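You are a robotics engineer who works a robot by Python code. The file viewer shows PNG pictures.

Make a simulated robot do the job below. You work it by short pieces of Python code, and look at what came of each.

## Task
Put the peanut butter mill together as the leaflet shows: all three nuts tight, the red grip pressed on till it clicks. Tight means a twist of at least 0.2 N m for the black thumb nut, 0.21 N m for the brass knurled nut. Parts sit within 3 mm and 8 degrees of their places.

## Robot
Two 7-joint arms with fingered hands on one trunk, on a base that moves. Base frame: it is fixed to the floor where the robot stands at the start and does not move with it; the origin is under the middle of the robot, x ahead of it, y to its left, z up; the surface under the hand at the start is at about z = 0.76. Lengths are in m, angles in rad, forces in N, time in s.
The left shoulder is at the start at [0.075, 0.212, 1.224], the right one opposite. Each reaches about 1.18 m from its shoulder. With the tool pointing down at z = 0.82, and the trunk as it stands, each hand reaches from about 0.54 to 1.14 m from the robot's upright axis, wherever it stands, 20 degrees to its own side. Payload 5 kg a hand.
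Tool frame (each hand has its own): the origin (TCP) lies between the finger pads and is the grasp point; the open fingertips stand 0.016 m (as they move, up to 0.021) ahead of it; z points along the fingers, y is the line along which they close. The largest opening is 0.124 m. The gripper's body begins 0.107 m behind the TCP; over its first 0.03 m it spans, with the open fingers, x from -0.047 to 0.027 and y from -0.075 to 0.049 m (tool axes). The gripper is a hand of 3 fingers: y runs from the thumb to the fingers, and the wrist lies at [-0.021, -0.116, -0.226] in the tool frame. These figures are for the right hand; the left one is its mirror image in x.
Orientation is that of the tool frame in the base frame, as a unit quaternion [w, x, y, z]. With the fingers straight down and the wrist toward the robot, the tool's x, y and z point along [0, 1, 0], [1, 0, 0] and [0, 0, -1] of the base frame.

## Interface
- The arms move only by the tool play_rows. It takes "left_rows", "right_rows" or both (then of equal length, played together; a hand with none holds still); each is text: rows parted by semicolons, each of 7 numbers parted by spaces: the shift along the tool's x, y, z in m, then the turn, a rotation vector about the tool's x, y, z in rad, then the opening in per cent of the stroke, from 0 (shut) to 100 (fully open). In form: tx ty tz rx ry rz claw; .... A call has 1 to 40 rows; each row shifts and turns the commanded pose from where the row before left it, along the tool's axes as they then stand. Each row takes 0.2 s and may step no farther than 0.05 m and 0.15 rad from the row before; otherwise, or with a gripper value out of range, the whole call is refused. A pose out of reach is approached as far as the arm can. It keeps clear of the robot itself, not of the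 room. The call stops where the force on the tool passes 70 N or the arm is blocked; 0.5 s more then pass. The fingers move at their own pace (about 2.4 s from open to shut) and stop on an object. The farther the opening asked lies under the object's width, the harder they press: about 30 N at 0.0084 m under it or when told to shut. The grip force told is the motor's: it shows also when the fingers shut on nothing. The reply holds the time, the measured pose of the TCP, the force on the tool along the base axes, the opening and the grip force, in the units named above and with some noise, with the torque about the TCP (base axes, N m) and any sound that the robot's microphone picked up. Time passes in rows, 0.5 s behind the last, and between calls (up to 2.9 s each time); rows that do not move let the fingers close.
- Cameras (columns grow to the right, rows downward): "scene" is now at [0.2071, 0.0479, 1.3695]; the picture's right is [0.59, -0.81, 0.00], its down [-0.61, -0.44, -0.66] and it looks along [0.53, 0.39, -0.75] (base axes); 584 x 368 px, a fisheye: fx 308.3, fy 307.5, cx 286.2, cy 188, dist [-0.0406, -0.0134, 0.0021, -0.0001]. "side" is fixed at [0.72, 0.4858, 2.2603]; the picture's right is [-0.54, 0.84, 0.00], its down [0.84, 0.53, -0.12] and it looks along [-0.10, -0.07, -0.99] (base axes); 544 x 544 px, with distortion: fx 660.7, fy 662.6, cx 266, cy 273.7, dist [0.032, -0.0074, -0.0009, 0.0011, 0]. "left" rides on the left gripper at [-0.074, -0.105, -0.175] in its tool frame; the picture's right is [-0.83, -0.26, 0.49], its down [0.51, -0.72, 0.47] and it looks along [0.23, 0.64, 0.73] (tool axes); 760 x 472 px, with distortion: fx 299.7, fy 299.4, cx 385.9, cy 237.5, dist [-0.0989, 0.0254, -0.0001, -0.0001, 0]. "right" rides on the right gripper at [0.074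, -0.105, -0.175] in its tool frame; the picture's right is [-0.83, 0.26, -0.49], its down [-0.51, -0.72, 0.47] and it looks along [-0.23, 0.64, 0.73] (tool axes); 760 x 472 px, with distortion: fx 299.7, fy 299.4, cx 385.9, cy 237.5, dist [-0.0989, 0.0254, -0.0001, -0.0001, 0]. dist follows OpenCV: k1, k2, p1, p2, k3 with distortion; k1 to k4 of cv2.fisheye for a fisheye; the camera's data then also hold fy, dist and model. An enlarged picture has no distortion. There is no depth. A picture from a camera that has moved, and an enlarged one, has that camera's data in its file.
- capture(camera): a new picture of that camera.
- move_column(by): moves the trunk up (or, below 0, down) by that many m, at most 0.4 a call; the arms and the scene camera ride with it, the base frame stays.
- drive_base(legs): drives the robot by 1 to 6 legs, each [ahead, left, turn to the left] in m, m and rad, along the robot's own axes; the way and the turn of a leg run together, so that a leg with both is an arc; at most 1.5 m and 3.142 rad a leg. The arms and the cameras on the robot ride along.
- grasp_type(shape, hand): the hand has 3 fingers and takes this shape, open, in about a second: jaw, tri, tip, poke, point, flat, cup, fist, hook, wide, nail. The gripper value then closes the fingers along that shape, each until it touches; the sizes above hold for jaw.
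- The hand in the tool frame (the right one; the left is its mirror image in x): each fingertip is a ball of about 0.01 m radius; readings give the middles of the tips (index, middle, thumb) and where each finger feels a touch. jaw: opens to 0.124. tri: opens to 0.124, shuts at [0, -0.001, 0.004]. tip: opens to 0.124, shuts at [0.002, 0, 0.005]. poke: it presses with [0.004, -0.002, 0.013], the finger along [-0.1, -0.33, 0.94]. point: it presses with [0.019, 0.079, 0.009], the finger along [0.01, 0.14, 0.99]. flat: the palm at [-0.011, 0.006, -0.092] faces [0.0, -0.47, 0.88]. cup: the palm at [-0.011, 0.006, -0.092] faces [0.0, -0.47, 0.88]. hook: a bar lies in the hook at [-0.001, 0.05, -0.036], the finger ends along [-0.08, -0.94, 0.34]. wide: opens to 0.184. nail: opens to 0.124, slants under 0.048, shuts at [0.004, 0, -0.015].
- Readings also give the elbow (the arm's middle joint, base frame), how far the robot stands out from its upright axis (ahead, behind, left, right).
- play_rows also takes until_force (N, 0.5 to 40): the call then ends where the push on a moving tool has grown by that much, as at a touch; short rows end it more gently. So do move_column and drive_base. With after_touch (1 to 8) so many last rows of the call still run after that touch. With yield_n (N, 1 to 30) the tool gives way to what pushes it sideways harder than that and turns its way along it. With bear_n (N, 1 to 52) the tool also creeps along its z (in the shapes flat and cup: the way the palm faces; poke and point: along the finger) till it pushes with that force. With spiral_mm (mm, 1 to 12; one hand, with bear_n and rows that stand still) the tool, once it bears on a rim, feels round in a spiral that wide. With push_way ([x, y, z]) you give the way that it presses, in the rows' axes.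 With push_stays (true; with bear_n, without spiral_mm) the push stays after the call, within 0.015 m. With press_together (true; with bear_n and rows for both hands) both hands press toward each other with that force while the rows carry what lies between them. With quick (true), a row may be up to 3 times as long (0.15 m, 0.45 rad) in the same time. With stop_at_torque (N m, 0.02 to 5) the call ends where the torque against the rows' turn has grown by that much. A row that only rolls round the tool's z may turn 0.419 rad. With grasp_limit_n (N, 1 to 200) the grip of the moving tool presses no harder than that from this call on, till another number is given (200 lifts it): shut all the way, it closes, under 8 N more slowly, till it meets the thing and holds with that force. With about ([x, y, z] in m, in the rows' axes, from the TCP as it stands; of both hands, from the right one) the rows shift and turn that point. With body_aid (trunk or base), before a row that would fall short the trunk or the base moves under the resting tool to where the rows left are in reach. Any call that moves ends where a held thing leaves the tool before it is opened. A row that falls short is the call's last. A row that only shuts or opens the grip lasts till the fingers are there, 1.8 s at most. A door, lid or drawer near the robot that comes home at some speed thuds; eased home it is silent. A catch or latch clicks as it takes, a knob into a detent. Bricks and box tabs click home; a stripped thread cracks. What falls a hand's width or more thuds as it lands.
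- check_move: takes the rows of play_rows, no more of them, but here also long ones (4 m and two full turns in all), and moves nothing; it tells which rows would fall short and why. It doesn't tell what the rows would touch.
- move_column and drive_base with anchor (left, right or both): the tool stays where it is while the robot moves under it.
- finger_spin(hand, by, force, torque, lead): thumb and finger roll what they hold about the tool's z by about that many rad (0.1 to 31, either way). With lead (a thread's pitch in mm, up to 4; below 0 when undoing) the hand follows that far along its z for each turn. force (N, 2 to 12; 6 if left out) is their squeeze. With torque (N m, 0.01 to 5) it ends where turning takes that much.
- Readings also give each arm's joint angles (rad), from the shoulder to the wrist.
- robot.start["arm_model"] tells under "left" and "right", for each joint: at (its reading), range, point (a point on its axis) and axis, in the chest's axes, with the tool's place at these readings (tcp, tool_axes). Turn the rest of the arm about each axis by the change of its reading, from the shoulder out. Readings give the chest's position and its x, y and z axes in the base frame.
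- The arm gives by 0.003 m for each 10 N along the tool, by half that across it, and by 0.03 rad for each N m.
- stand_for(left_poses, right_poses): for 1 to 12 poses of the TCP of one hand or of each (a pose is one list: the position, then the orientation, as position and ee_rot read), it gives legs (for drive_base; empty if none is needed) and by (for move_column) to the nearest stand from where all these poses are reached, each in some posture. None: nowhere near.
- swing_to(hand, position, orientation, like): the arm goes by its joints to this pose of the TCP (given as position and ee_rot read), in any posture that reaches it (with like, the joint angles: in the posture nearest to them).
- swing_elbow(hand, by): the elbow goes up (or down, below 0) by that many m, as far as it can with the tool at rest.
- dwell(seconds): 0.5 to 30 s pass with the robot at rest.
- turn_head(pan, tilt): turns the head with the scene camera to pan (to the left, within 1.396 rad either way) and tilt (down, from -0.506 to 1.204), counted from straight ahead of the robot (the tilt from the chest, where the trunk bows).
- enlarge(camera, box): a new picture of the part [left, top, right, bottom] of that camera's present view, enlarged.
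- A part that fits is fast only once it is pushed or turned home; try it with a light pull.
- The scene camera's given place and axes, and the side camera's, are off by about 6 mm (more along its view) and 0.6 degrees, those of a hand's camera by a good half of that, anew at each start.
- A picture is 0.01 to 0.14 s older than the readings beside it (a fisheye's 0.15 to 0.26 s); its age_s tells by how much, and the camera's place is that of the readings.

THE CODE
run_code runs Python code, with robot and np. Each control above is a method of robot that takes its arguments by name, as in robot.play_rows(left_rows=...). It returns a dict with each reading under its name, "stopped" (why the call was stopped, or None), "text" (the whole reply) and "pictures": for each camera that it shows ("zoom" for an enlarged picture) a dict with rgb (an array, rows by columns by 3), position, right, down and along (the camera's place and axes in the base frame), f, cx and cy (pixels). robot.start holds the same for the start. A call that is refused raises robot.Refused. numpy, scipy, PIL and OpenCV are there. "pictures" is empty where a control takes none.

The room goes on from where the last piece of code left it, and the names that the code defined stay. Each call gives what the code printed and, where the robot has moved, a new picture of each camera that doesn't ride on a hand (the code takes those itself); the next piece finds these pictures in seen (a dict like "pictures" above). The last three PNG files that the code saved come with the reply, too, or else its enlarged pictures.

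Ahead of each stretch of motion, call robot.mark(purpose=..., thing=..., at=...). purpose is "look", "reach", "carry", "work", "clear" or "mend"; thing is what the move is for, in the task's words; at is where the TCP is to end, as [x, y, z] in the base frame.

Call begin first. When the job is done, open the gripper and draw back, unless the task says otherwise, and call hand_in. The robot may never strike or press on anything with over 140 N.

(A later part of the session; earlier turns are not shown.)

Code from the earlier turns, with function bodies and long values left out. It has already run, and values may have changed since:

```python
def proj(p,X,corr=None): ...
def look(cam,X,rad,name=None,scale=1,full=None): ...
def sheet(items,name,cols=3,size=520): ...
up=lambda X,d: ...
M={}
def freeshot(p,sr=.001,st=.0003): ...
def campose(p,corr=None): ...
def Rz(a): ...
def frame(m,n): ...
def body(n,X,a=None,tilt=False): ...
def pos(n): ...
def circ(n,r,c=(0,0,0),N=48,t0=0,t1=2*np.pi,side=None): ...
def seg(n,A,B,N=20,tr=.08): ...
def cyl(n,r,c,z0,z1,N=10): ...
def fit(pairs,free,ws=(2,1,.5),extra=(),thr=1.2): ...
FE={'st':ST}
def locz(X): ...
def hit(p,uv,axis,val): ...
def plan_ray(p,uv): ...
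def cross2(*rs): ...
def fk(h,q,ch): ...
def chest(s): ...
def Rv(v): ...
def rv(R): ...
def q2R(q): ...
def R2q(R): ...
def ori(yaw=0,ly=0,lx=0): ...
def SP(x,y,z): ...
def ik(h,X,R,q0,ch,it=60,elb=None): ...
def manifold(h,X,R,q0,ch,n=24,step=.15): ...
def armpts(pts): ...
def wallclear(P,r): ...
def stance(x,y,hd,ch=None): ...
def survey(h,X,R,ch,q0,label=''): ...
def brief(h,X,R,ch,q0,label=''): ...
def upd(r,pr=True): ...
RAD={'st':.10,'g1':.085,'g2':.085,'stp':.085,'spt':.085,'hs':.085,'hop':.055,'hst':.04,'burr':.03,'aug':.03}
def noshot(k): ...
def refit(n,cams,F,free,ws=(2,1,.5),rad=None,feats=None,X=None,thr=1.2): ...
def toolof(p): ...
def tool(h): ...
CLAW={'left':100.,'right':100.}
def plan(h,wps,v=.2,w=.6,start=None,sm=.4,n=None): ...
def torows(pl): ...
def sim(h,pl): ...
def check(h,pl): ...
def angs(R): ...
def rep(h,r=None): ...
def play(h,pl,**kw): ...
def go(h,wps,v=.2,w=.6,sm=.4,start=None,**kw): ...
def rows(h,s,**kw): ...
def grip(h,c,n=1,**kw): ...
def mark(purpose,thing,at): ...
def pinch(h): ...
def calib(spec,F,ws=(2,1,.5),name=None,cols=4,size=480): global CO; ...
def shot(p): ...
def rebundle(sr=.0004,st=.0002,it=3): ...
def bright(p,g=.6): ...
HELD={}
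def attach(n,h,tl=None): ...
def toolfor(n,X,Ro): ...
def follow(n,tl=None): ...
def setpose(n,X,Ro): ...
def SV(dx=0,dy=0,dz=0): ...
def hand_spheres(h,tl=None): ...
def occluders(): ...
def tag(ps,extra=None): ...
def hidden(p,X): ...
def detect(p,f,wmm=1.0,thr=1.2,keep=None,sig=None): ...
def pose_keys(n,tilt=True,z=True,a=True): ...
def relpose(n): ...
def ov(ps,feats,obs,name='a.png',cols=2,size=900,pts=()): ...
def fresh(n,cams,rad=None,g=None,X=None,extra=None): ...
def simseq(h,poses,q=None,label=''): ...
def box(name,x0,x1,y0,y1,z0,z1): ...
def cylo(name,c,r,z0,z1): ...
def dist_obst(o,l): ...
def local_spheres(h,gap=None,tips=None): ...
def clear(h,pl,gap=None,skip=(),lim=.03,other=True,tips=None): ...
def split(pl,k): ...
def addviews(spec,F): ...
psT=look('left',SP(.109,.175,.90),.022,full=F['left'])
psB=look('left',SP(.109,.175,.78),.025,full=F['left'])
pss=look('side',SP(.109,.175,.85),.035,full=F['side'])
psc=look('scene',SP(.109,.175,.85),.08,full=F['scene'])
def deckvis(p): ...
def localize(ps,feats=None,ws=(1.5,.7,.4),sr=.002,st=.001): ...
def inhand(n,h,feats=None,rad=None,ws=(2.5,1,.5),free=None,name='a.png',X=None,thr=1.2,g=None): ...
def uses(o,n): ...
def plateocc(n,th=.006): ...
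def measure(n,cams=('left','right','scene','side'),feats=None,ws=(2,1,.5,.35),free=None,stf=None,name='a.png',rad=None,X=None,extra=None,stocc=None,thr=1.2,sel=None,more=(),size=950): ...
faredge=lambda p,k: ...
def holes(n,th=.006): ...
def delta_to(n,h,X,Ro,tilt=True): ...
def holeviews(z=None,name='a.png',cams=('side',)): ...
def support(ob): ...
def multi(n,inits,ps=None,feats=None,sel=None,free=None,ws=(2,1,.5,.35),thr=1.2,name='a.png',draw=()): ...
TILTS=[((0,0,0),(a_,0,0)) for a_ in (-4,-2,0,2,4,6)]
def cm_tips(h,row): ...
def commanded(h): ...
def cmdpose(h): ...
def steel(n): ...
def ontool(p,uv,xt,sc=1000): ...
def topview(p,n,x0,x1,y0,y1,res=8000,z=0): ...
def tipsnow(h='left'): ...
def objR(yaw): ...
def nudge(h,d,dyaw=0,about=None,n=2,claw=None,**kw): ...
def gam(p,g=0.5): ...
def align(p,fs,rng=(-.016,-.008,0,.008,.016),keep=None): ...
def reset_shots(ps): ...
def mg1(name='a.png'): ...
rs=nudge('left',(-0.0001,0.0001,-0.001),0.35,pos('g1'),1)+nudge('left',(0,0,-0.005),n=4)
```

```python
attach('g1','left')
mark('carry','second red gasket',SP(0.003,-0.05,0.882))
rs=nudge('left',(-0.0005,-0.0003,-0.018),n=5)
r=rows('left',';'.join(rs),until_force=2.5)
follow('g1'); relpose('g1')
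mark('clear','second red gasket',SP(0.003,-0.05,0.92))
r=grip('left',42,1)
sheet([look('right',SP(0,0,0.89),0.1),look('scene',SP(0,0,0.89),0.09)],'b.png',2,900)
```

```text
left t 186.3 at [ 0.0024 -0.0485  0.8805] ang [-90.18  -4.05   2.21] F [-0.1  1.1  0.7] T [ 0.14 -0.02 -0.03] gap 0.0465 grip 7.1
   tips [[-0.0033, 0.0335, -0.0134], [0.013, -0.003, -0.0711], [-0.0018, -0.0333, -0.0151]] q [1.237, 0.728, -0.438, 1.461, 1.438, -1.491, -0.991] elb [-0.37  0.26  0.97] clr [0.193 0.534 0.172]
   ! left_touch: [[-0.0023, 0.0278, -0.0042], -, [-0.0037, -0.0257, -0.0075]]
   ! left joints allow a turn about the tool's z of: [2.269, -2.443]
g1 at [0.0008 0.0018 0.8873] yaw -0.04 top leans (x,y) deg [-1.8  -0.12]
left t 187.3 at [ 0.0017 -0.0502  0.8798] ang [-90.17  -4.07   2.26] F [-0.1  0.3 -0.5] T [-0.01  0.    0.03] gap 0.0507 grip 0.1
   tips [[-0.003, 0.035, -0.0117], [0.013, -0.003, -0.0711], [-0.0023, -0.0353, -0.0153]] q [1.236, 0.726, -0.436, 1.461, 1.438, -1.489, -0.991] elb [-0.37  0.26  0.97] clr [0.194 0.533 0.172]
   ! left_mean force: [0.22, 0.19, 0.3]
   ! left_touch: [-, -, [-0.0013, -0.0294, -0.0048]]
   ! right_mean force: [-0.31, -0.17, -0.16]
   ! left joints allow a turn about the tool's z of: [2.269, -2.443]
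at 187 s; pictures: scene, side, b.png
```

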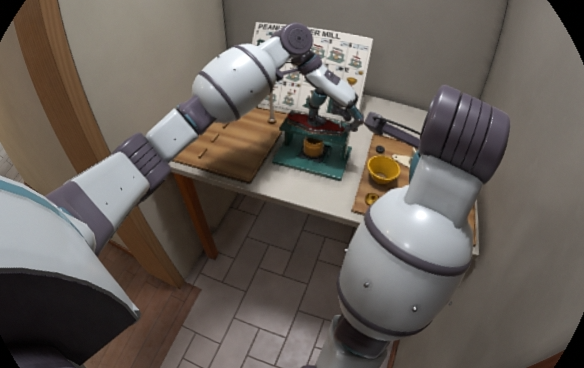

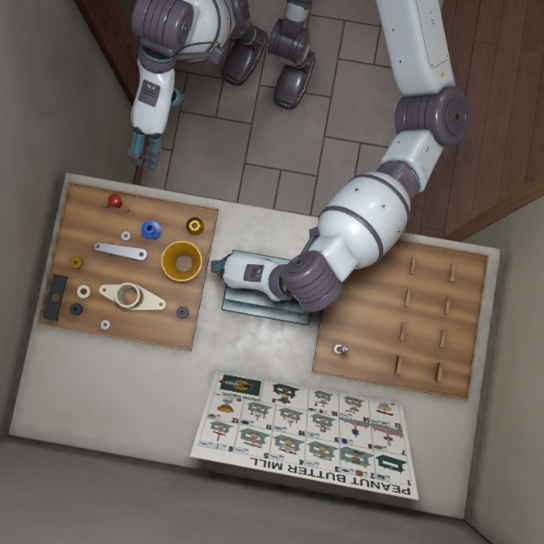

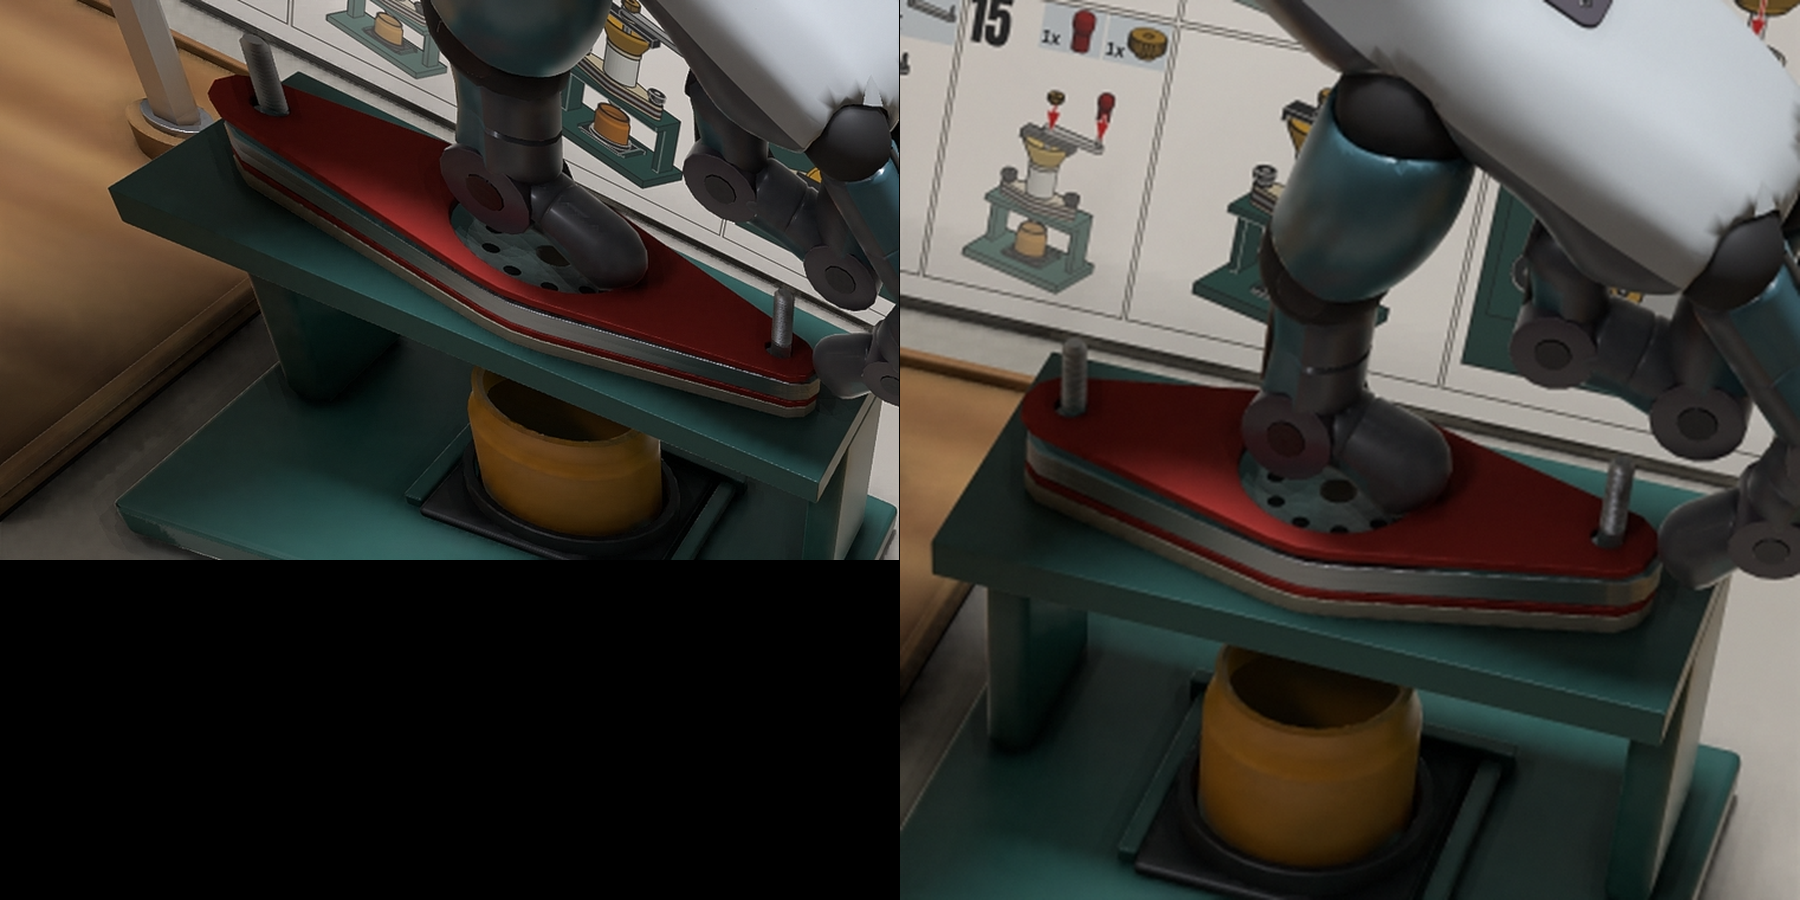

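```python
r=rows('left','0 -0.001 -0.002 0 0 0 42;0 -0.001 -0.002 0 0 0 45.5;0 0 0 0 0 0 45.5')
sheet([look('right',SP(0,0,0.89),0.1),look('scene',SP(0,0,0.89),0.09)],'b.png',2,900)
```

```text
left t 188.4 at [ 0.0005 -0.0489  0.8856] ang [-90.08  -4.1    2.17] F [-1.1  1.1  5.7] T [ 0.18 -0.    0.02] gap 0.0561 grip 0.0
   tips [[-0.0015, 0.0369, -0.0088], [0.0131, -0.0033, -0.0628], [0.0011, -0.0393, -0.0099]] q [1.241, 0.731, -0.435, 1.466, 1.442, -1.496, -0.986] elb [-0.37  0.26  0.97] clr [0.192 0.535 0.177]
   ! left_touch: [-, -, [-0.0007, -0.0361, 0.0034]]
   ! left joints allow a turn about the tool's z of: [2.269, -2.443]
at 188 s; pictures: scene, side, b.png
```

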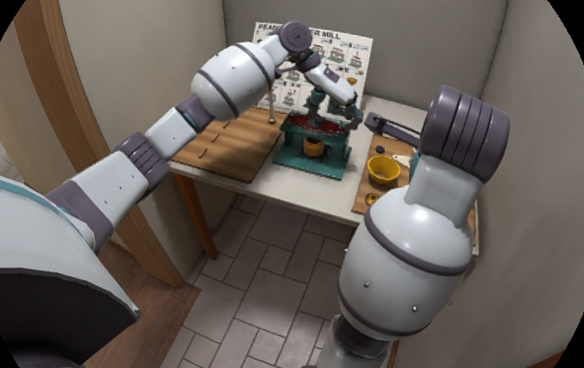

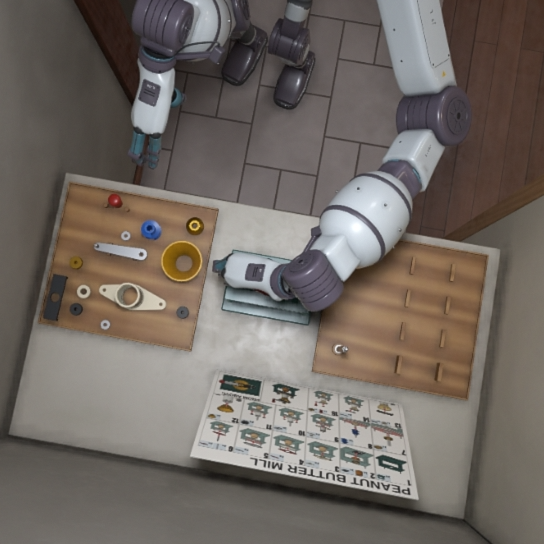

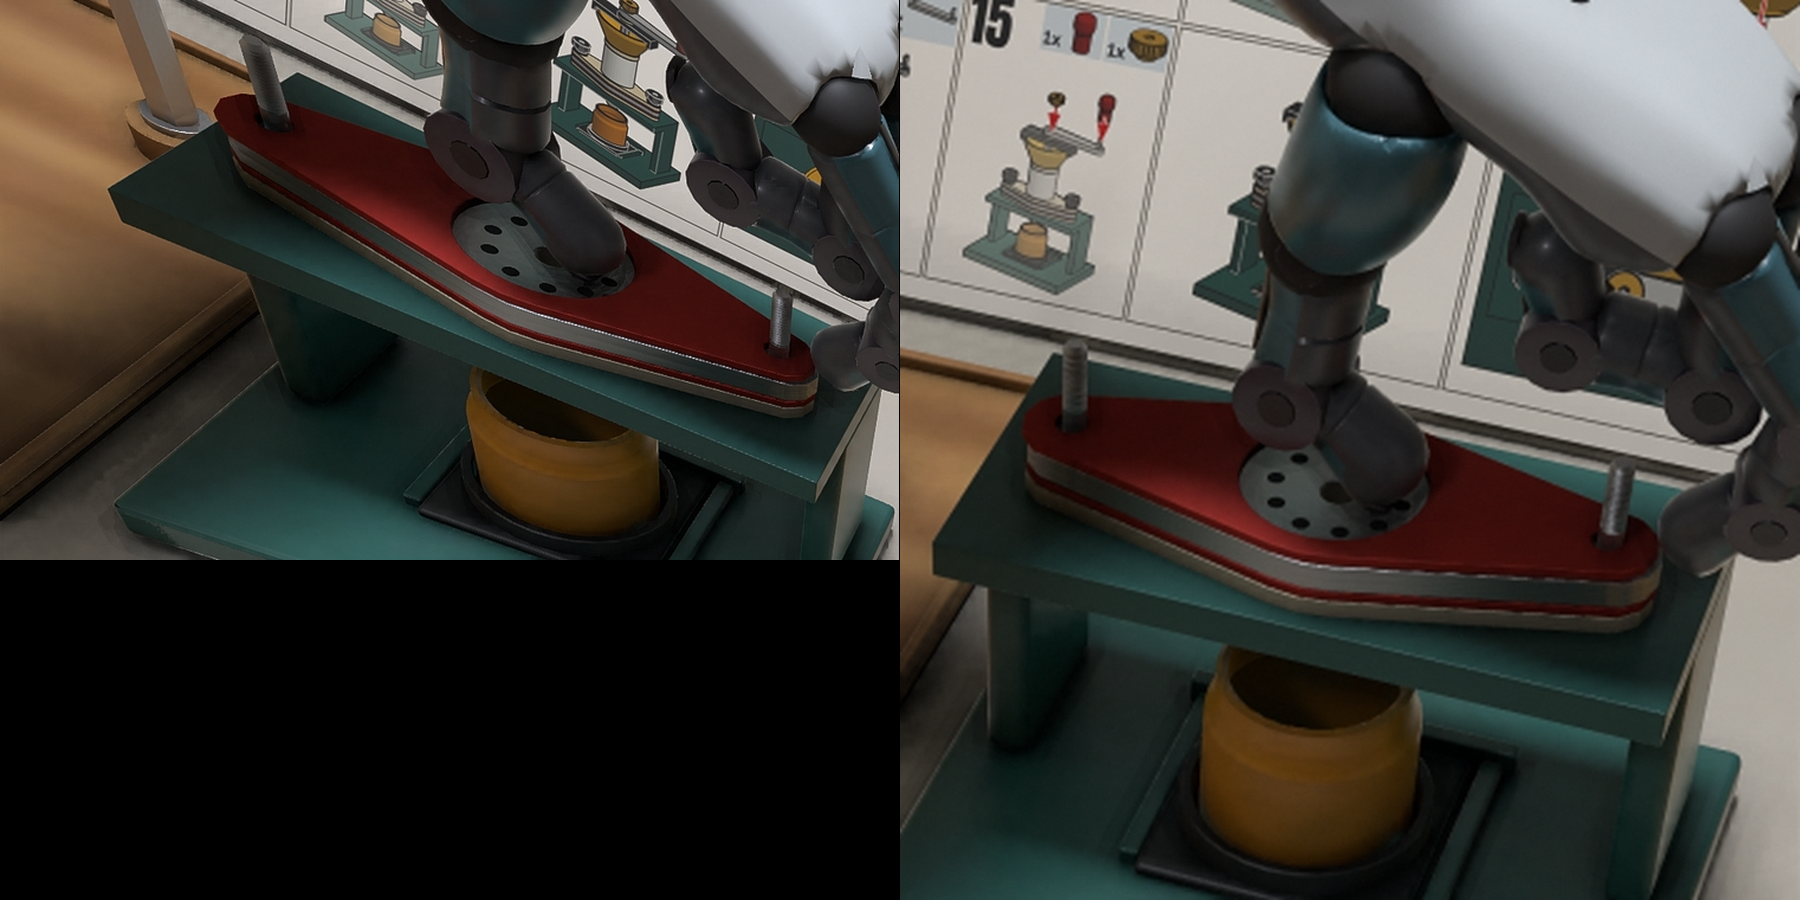

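```python
HELD.pop('g1',None); setpose('g1',SP(0,0,0.8852),objR(0))
print([k for k in M if 'shaft' in k or k.startswith('burr') or k.startswith('aug')])
Xs=SP(0.109,0.175,0.845)
ps=[look('scene',Xs,0.085),look('right',Xs,0.085),look('side',SP(0.109,0.175,0.9),0.03),look('right',SP(0.109,0.175,0.9),0.03),look('scene',SP(0.109,0.175,0.9),0.03),look('right',SP(0.109,0.175,0.78),0.03)]
sheet(ps,'a.png',3,660)
```

```text
['p_shaft.x', 'p_shaft.y', 'p_shaft.z', 'burr.x', 'burr.y', 'burr.z', 'burr.a', 'burr.ro', 'aug.x', 'aug.y', 'aug.z', 'aug.a', 'aug.ro', 'burr.af', 'aug.af']
at 188 s; pictures: a.png
```

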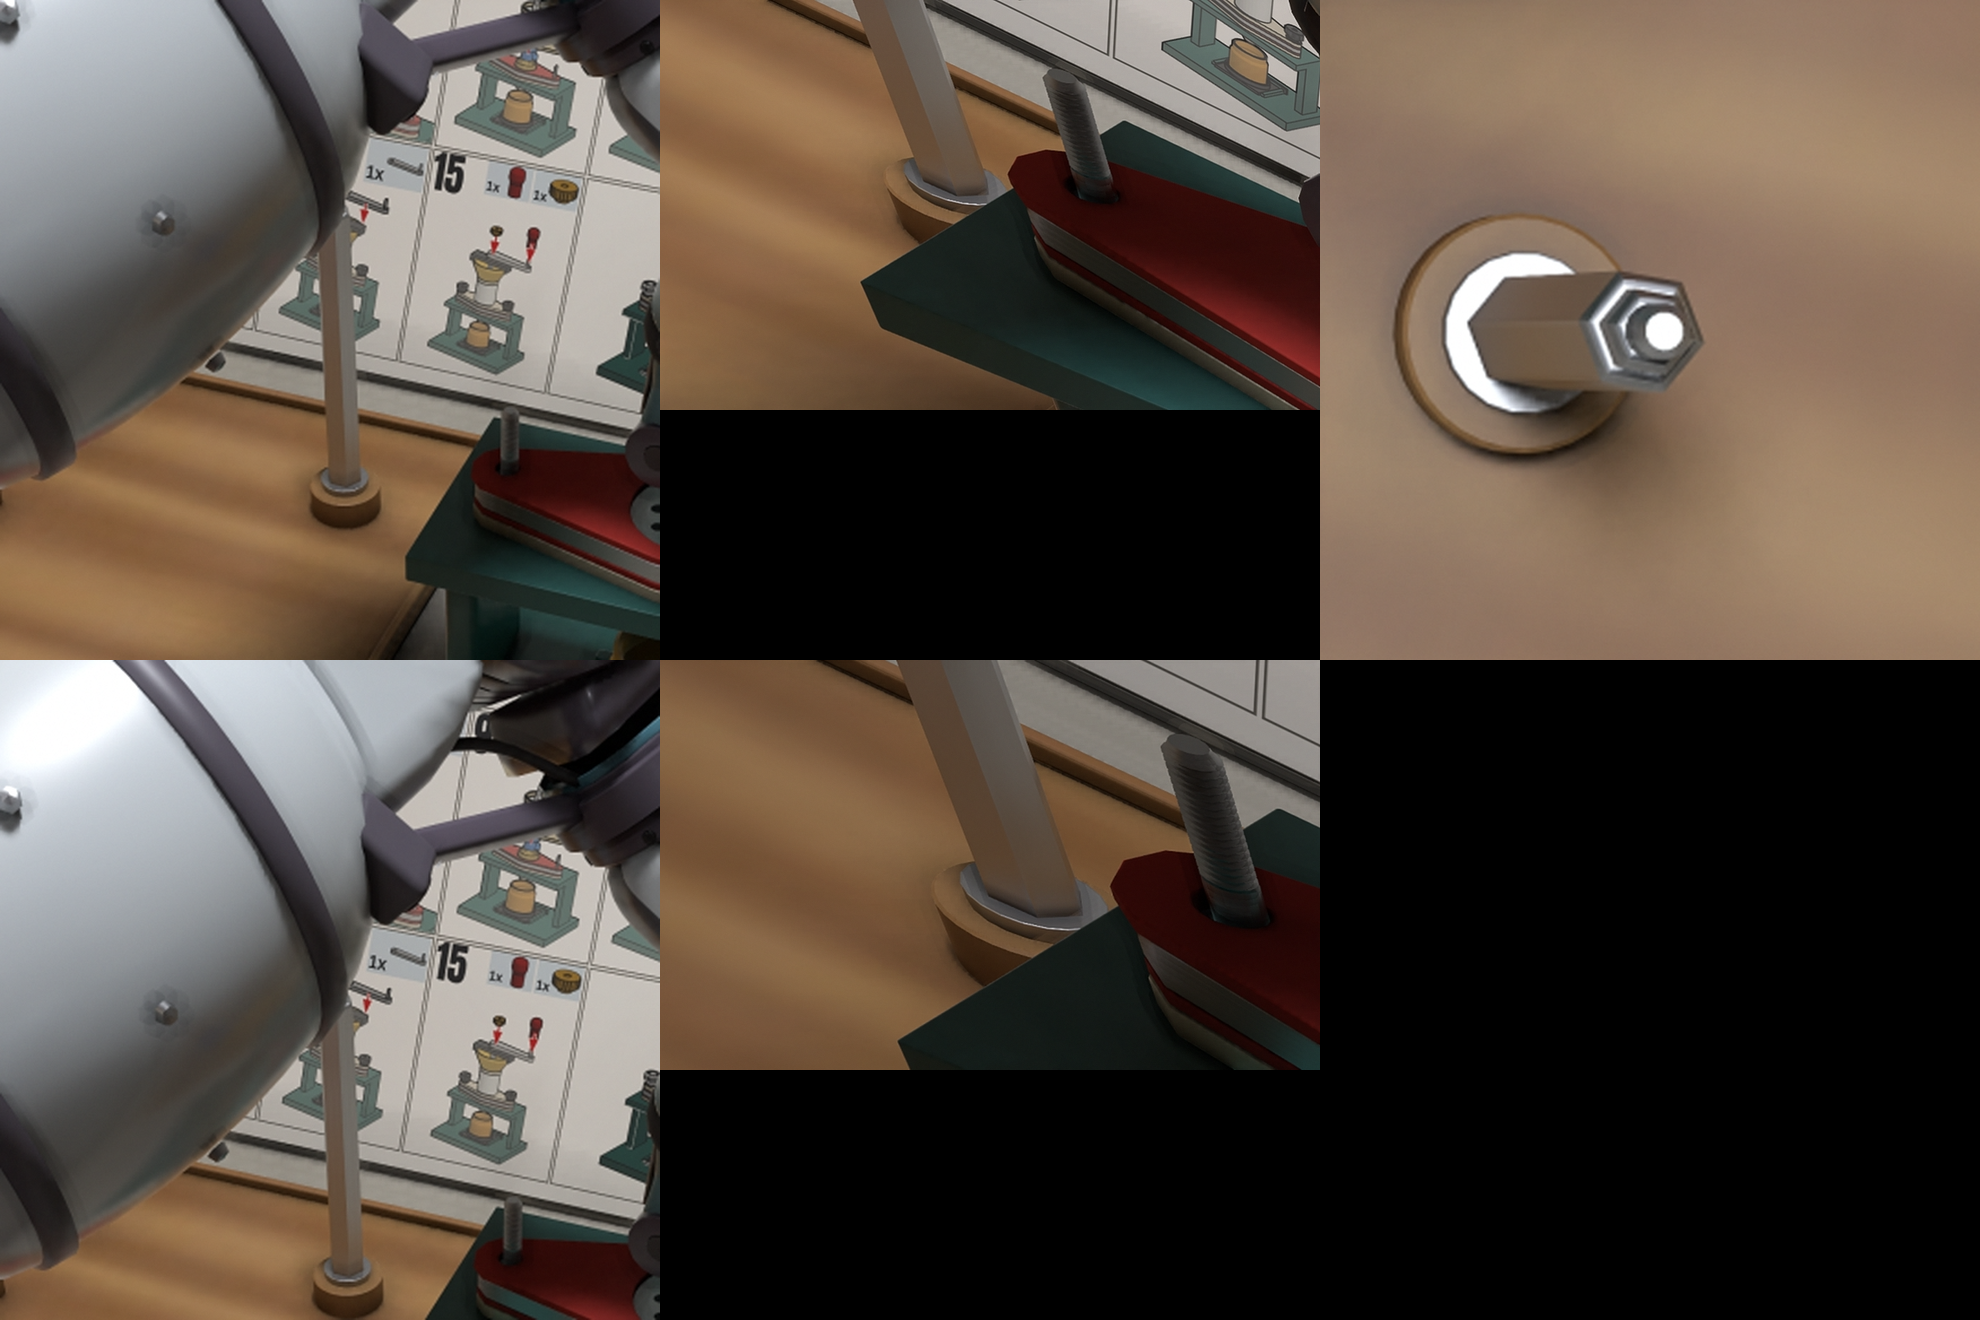

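```python
def L_(v): return v if isinstance(v,list) else [v]
allp=[p for v in (psT,psB,pss,psc) for p in L_(v)]
print([(p['cam'],p['rgb'].shape) for p in allp])
sheet([gam(p,0.8) for p in allp],'a.png',3,660)
```

```text
[('left', (473, 760, 3)), ('left', (473, 760, 3)), ('side', (544, 544, 3)), ('scene', (584, 584, 3))]
at 188 s; pictures: a.png
```

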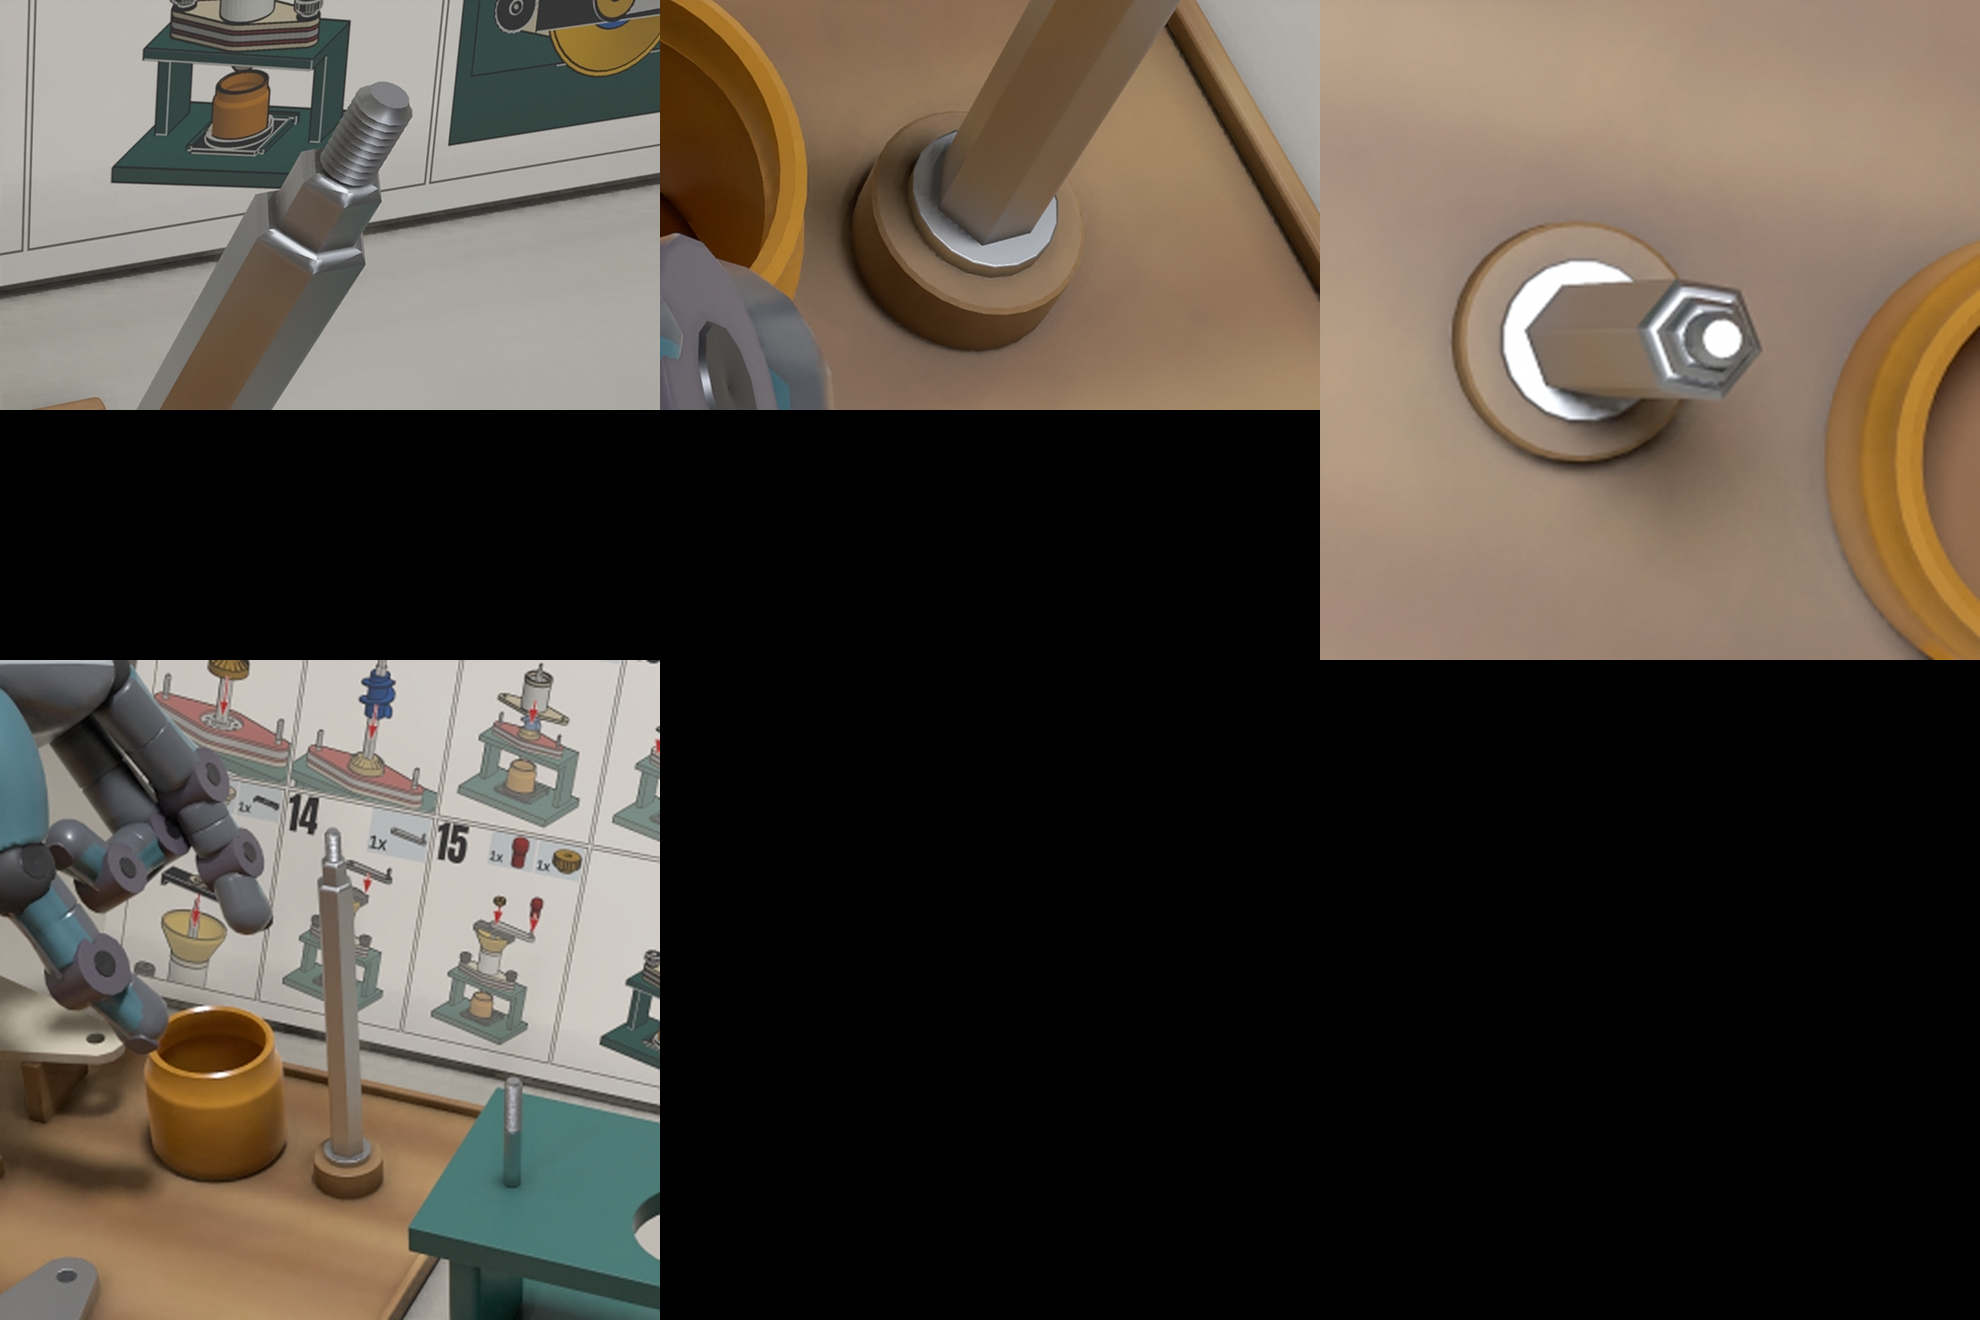

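```python
M.update({'sh.cr':0.0085,'sh.af':0.012,'sh.H':0.134,'sh.h1':0.115,'sh.af2':0.008,'sh.h2':0.122,'sh.tr':0.002})
X0=pos('p_shaft'); print(locz(X0))
body('sh',np.array([X0[0],X0[1],0.780]),M['st.a']+np.pi/2,True)
def shaftF(n='sh'):
    F={'col':circ(n,'sh.cr',N=36),'tip':circ(n,'sh.tr',(0,0,'sh.H'),N=14)}
    for i in range(6):
        cx=lambda m,i=i,k='sh.af':m[k]/np.sqrt(3)*np.cos(i*np.pi/3); cy=lambda m,i=i,k='sh.af':m[k]/np.sqrt(3)*np.sin(i*np.pi/3)
        F['v%d'%i]=seg(n,(cx,cy,0.002),(cx,cy,0.110),26,.02)
        cx2=lambda m,i=i:m['sh.af']/np.sqrt(3)*np.cos((i+1)*np.pi/3); cy2=lambda m,i=i:m['sh.af']/np.sqrt(3)*np.sin((i+1)*np.pi/3)
        F['b%d'%i]=seg(n,(cx,cy,0),(cx2,cy2,0),5,.15)
        dx=lambda m,i=i:m['sh.af2']/np.sqrt(3)*np.cos(i*np.pi/3); dy=lambda m,i=i:m['sh.af2']/np.sqrt(3)*np.sin(i*np.pi/3)
        F['w%d'%i]=seg(n,(dx,dy,lambda m:m['sh.h1']+.001),(dx,dy,lambda m:m['sh.h2']-.001),4,.1)
    F['thr']=cyl(n,0.003,(0,0),lambda m:m['sh.h2']+.001,lambda m:m['sh.H']-.002,6)
    return F
FE['sh']=shaftF(); RAD['sh']=0.08
def shsel(p,k,n='sh'):
    if k[0] not in 'vbw': return True
    R,o=frame(M,n); C=(campose(p)[1]-o)@R; i=int(k[1]); f=lambda a: C[0]*np.cos(a)+C[1]*np.sin(a)>0.006
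    if k[0]=='b': return f((i+.5)*np.pi/3)
    return f((i+.5)*np.pi/3) or f((i-.5)*np.pi/3)
ps=allp+[look('side',SP(0.109,0.175,0.88),0.03)]; tag(ps[-1:])
ov(ps,list(FE['sh'].values()),[],'a.png',3,660)
```

```text
[0.1094 0.1726 0.9141]
at 188 s; pictures: a.png
```

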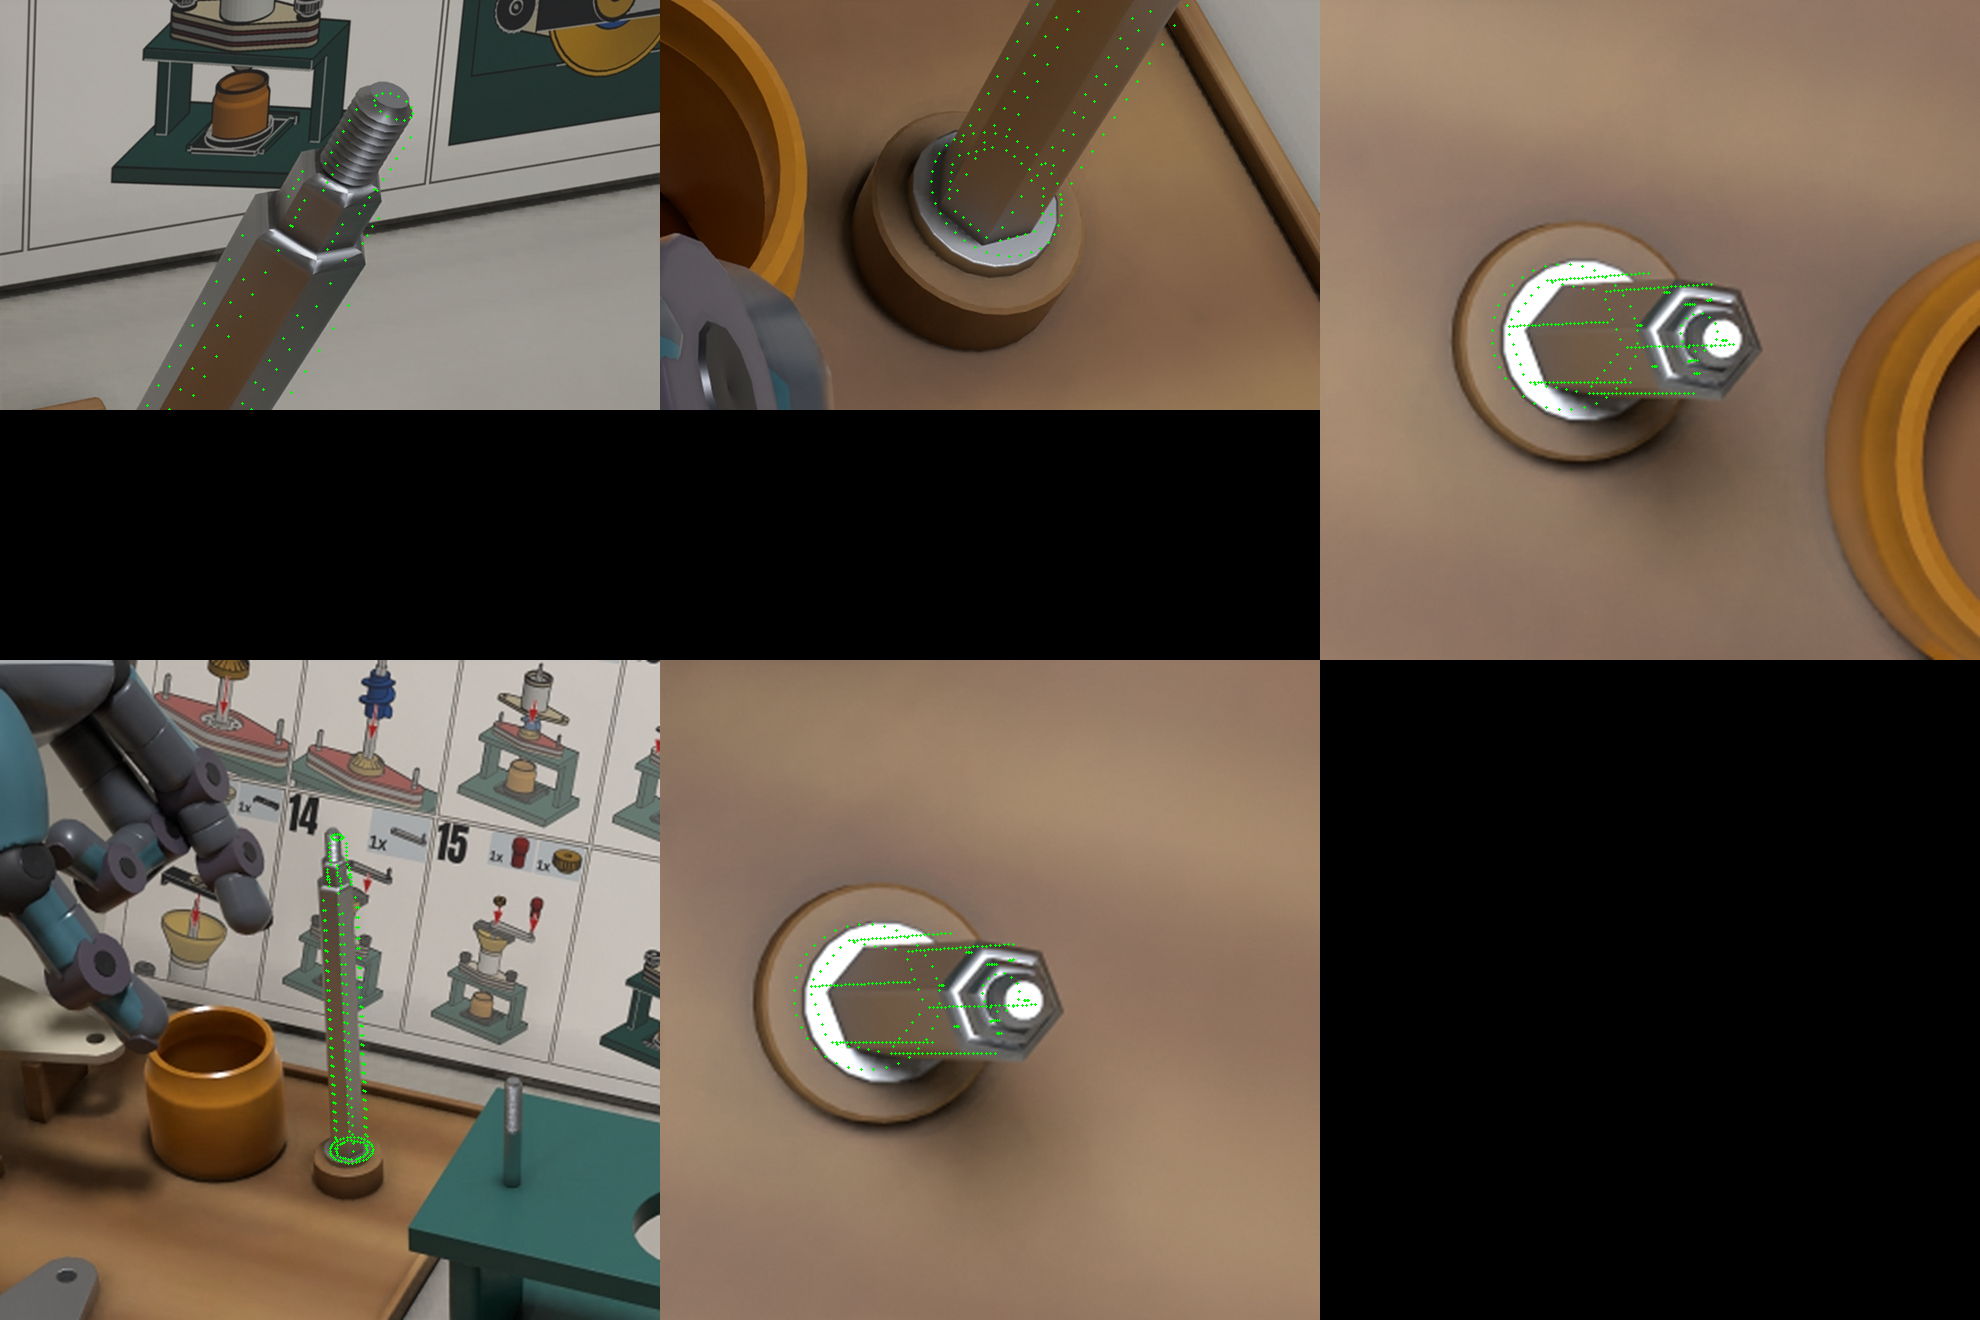

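```python
setpose('sh',SP(0.110,0.1748,0.780),objR(90)); M['sh.cr']=0.009
sk=set(freeshot(allp[0],.003,.001))|set(freeshot(allp[3],.001,.0005))
pairs=[(p,f) for p in ps for k,f in FE['sh'].items() if shsel(p,k) and not (p['cam']=='side' and k[0] in 'wt' and k!='tip')]
ob,e=fit(pairs,lambda k:k in ('sh.x','sh.y','sh.z','sh.a') or k in sk,(1.2,.8)); print(e)
ob,e=fit(pairs,lambda k:k in ('sh.x','sh.y','sh.z','sh.a','sh.cr','sh.af','sh.H','sh.af2','sh.tr') or k in sk,(.8,.5,.35)); print(e)
relpose('sh'); print({k:round(float(v),5) for k,v in M.items() if k.startswith('sh.')})
ov(ps,list(FE['sh'].values()),ob,'a.png',3,660)
R_,o_=frame(M,'sh')
def onaxis(p,uv,n,r=0,ang=0,sc=660):
    s=p['rgb'].shape[1]/sc; R_,o_=frame(M,n); zs=np.linspace(-.03,.16,1901)
    P=o_+np.c_[np.full(len(zs),r*np.cos(ang)),np.full(len(zs),r*np.sin(ang)),zs]@R_.T
    d=np.linalg.norm(np.array(proj(p,P)).reshape(-1,2)-np.array(uv)*s,axis=1); return zs[d.argmin()],d.min()
for nm,uv,r_ in [('main hex top corner (low)',(315,272),.0069),('main hex top corner(up)',(322,262),.006),('small hex bottom',(326,250),.0046),('small hex top',(346,207),.0046)]:
    print(nm,min([onaxis(allp[0],uv,'sh',r_,a) for a in np.arange(6)*np.pi/3],key=lambda t:t[1]))
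```

```text
1.6394680643197364
1.0751099657163845
sh at [0.1095 0.175  0.7784] yaw 90.26 top leans (x,y) deg [0. 0.]
{'sh.cr': 0.00935, 'sh.af': 0.01205, 'sh.H': 0.13565, 'sh.h1': 0.115, 'sh.af2': 0.00847, 'sh.h2': 0.122, 'sh.tr': 0.00207, 'sh.x': 0.62904, 'sh.y': 0.61727, 'sh.z': 0.77841, 'sh.a': 1.97737, 'sh.rx': 0.0, 'sh.ry': 0.0}
main hex top corner (low) (np.float64(0.1174), np.float64(1.3291259419796404))
main hex top corner(up) (np.float64(0.10930000000000001), np.float64(5.938914978256266))
small hex bottom (np.float64(0.1122), np.float64(0.5649453455141633))
small hex top (np.float64(0.12560000000000002), np.float64(3.0931834793532373))
at 188 s; pictures: a.png
```

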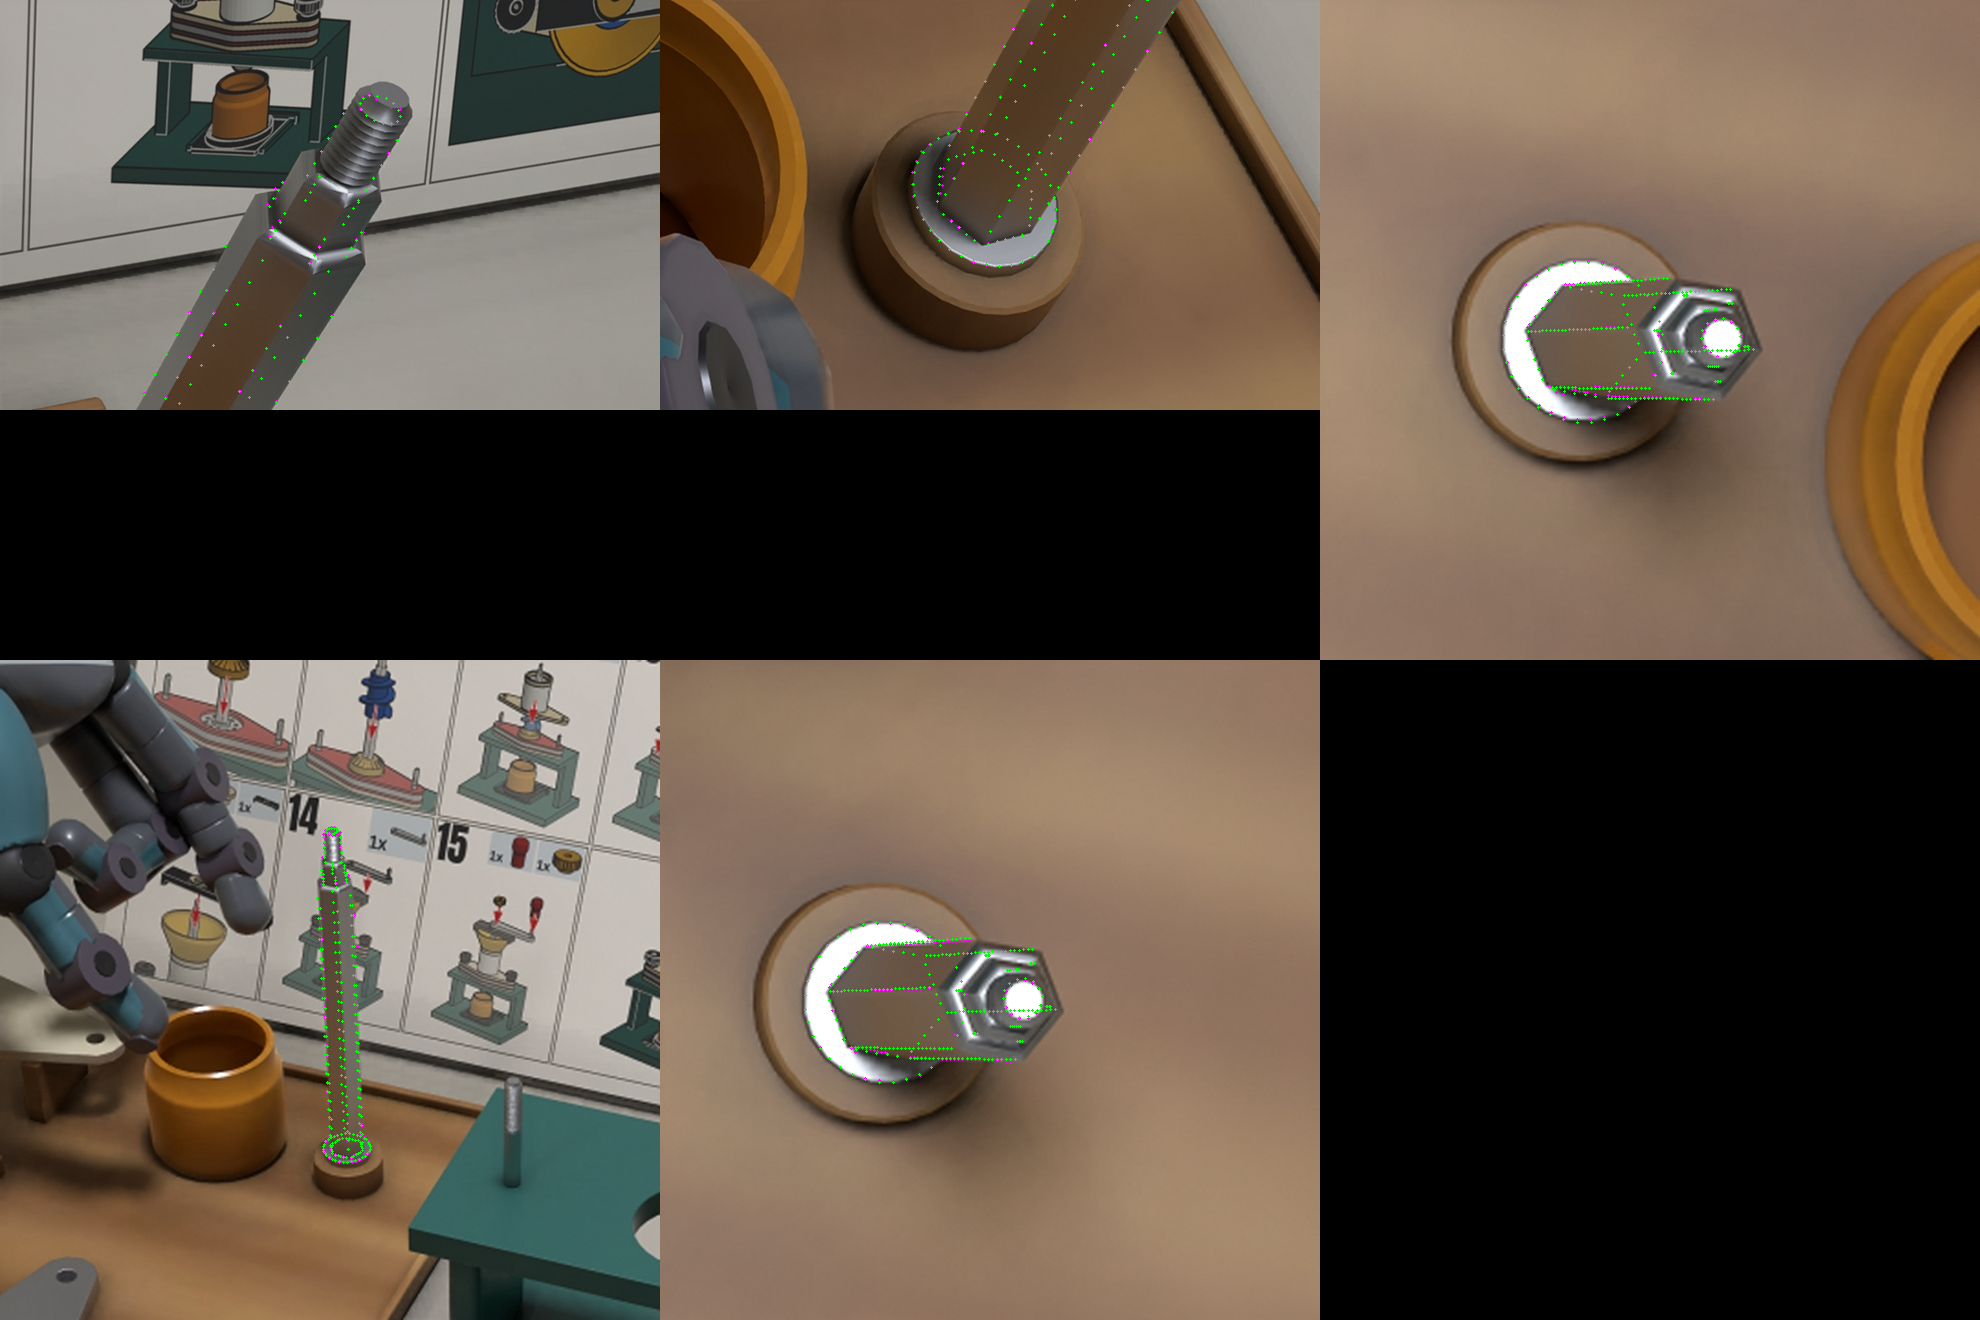

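```python
M['sh.H']=0.1364; M['sh.h1']=0.118; M['sh.h2']=0.1255
mark('clear','second red gasket',SP(0.01,0.03,0.97))
x,R=tool('left')
wps=[(up(x,0.045),R,{'v':0.09}),(SP(0.01,0.03,0.975),ori(-45,0,0))]
pl=plan('left',wps,v=0.18,w=0.7); clear('left',pl); sim('left',pl)
r=play('left',pl)
r=robot.grasp_type(shape='tip',hand='left'); upd(r,False); CLAW['left']=100
mark('reach','shaft',SP(0.1095,0.175,0.891))
wps=[(SP(0.09,0.15,0.975),ori(-5,0,0),{'claw':32,'t':1.3}),(SP(0.1095,0.174,0.94),ori(0,0,0),{'v':0.07})]
pl=plan('left',wps,v=0.18,w=0.7); clear('left',pl); sim('left',pl)
```

```text
clear: deck 20.0 mm (row 1), legR 21.7 mm (row 1), studR 5.3 mm (row 1), stack 11.0 mm (row 1)
sim rows 11 q [ 1.2   0.89 -0.34  1.69  1.17 -1.42 -0.16] minmargin [1.69 1.13 2.13 0.83 1.41 0.48 2.02] elb [-0.4   0.33  1.01] clr [0.139 0.533 0.178]
left t 191.0 at [0.0118 0.0316 0.9737] ang [-45.15   0.16   0.16] F [-0.  -0.3  0.1] T [0.   0.01 0.03] gap 0.0562 grip 0.1
   tips [[-0.0016, 0.0382, -0.0084], [0.0132, -0.0038, -0.0566], [-0.0022, -0.0395, -0.0099]] q [1.196, 0.883, -0.325, 1.686, 1.171, -1.424, -0.164] elb [-0.4   0.33  1.  ] clr [0.14  0.588 0.24 ]
   ! left joints allow a turn about the tool's z of: [2.793, -2.967]
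clear: shaft 19.1 mm (row 12)
sim rows 12 q [ 1.21  0.89 -0.32  1.48  0.74 -1.37  0.38] minmargin [1.74 1.29 2.24 0.83 1.71 0.59 2.62] elb [-0.4   0.33  1.01] clr [0.131 0.59  0.224]
at 192 s; pictures: scene, side
```

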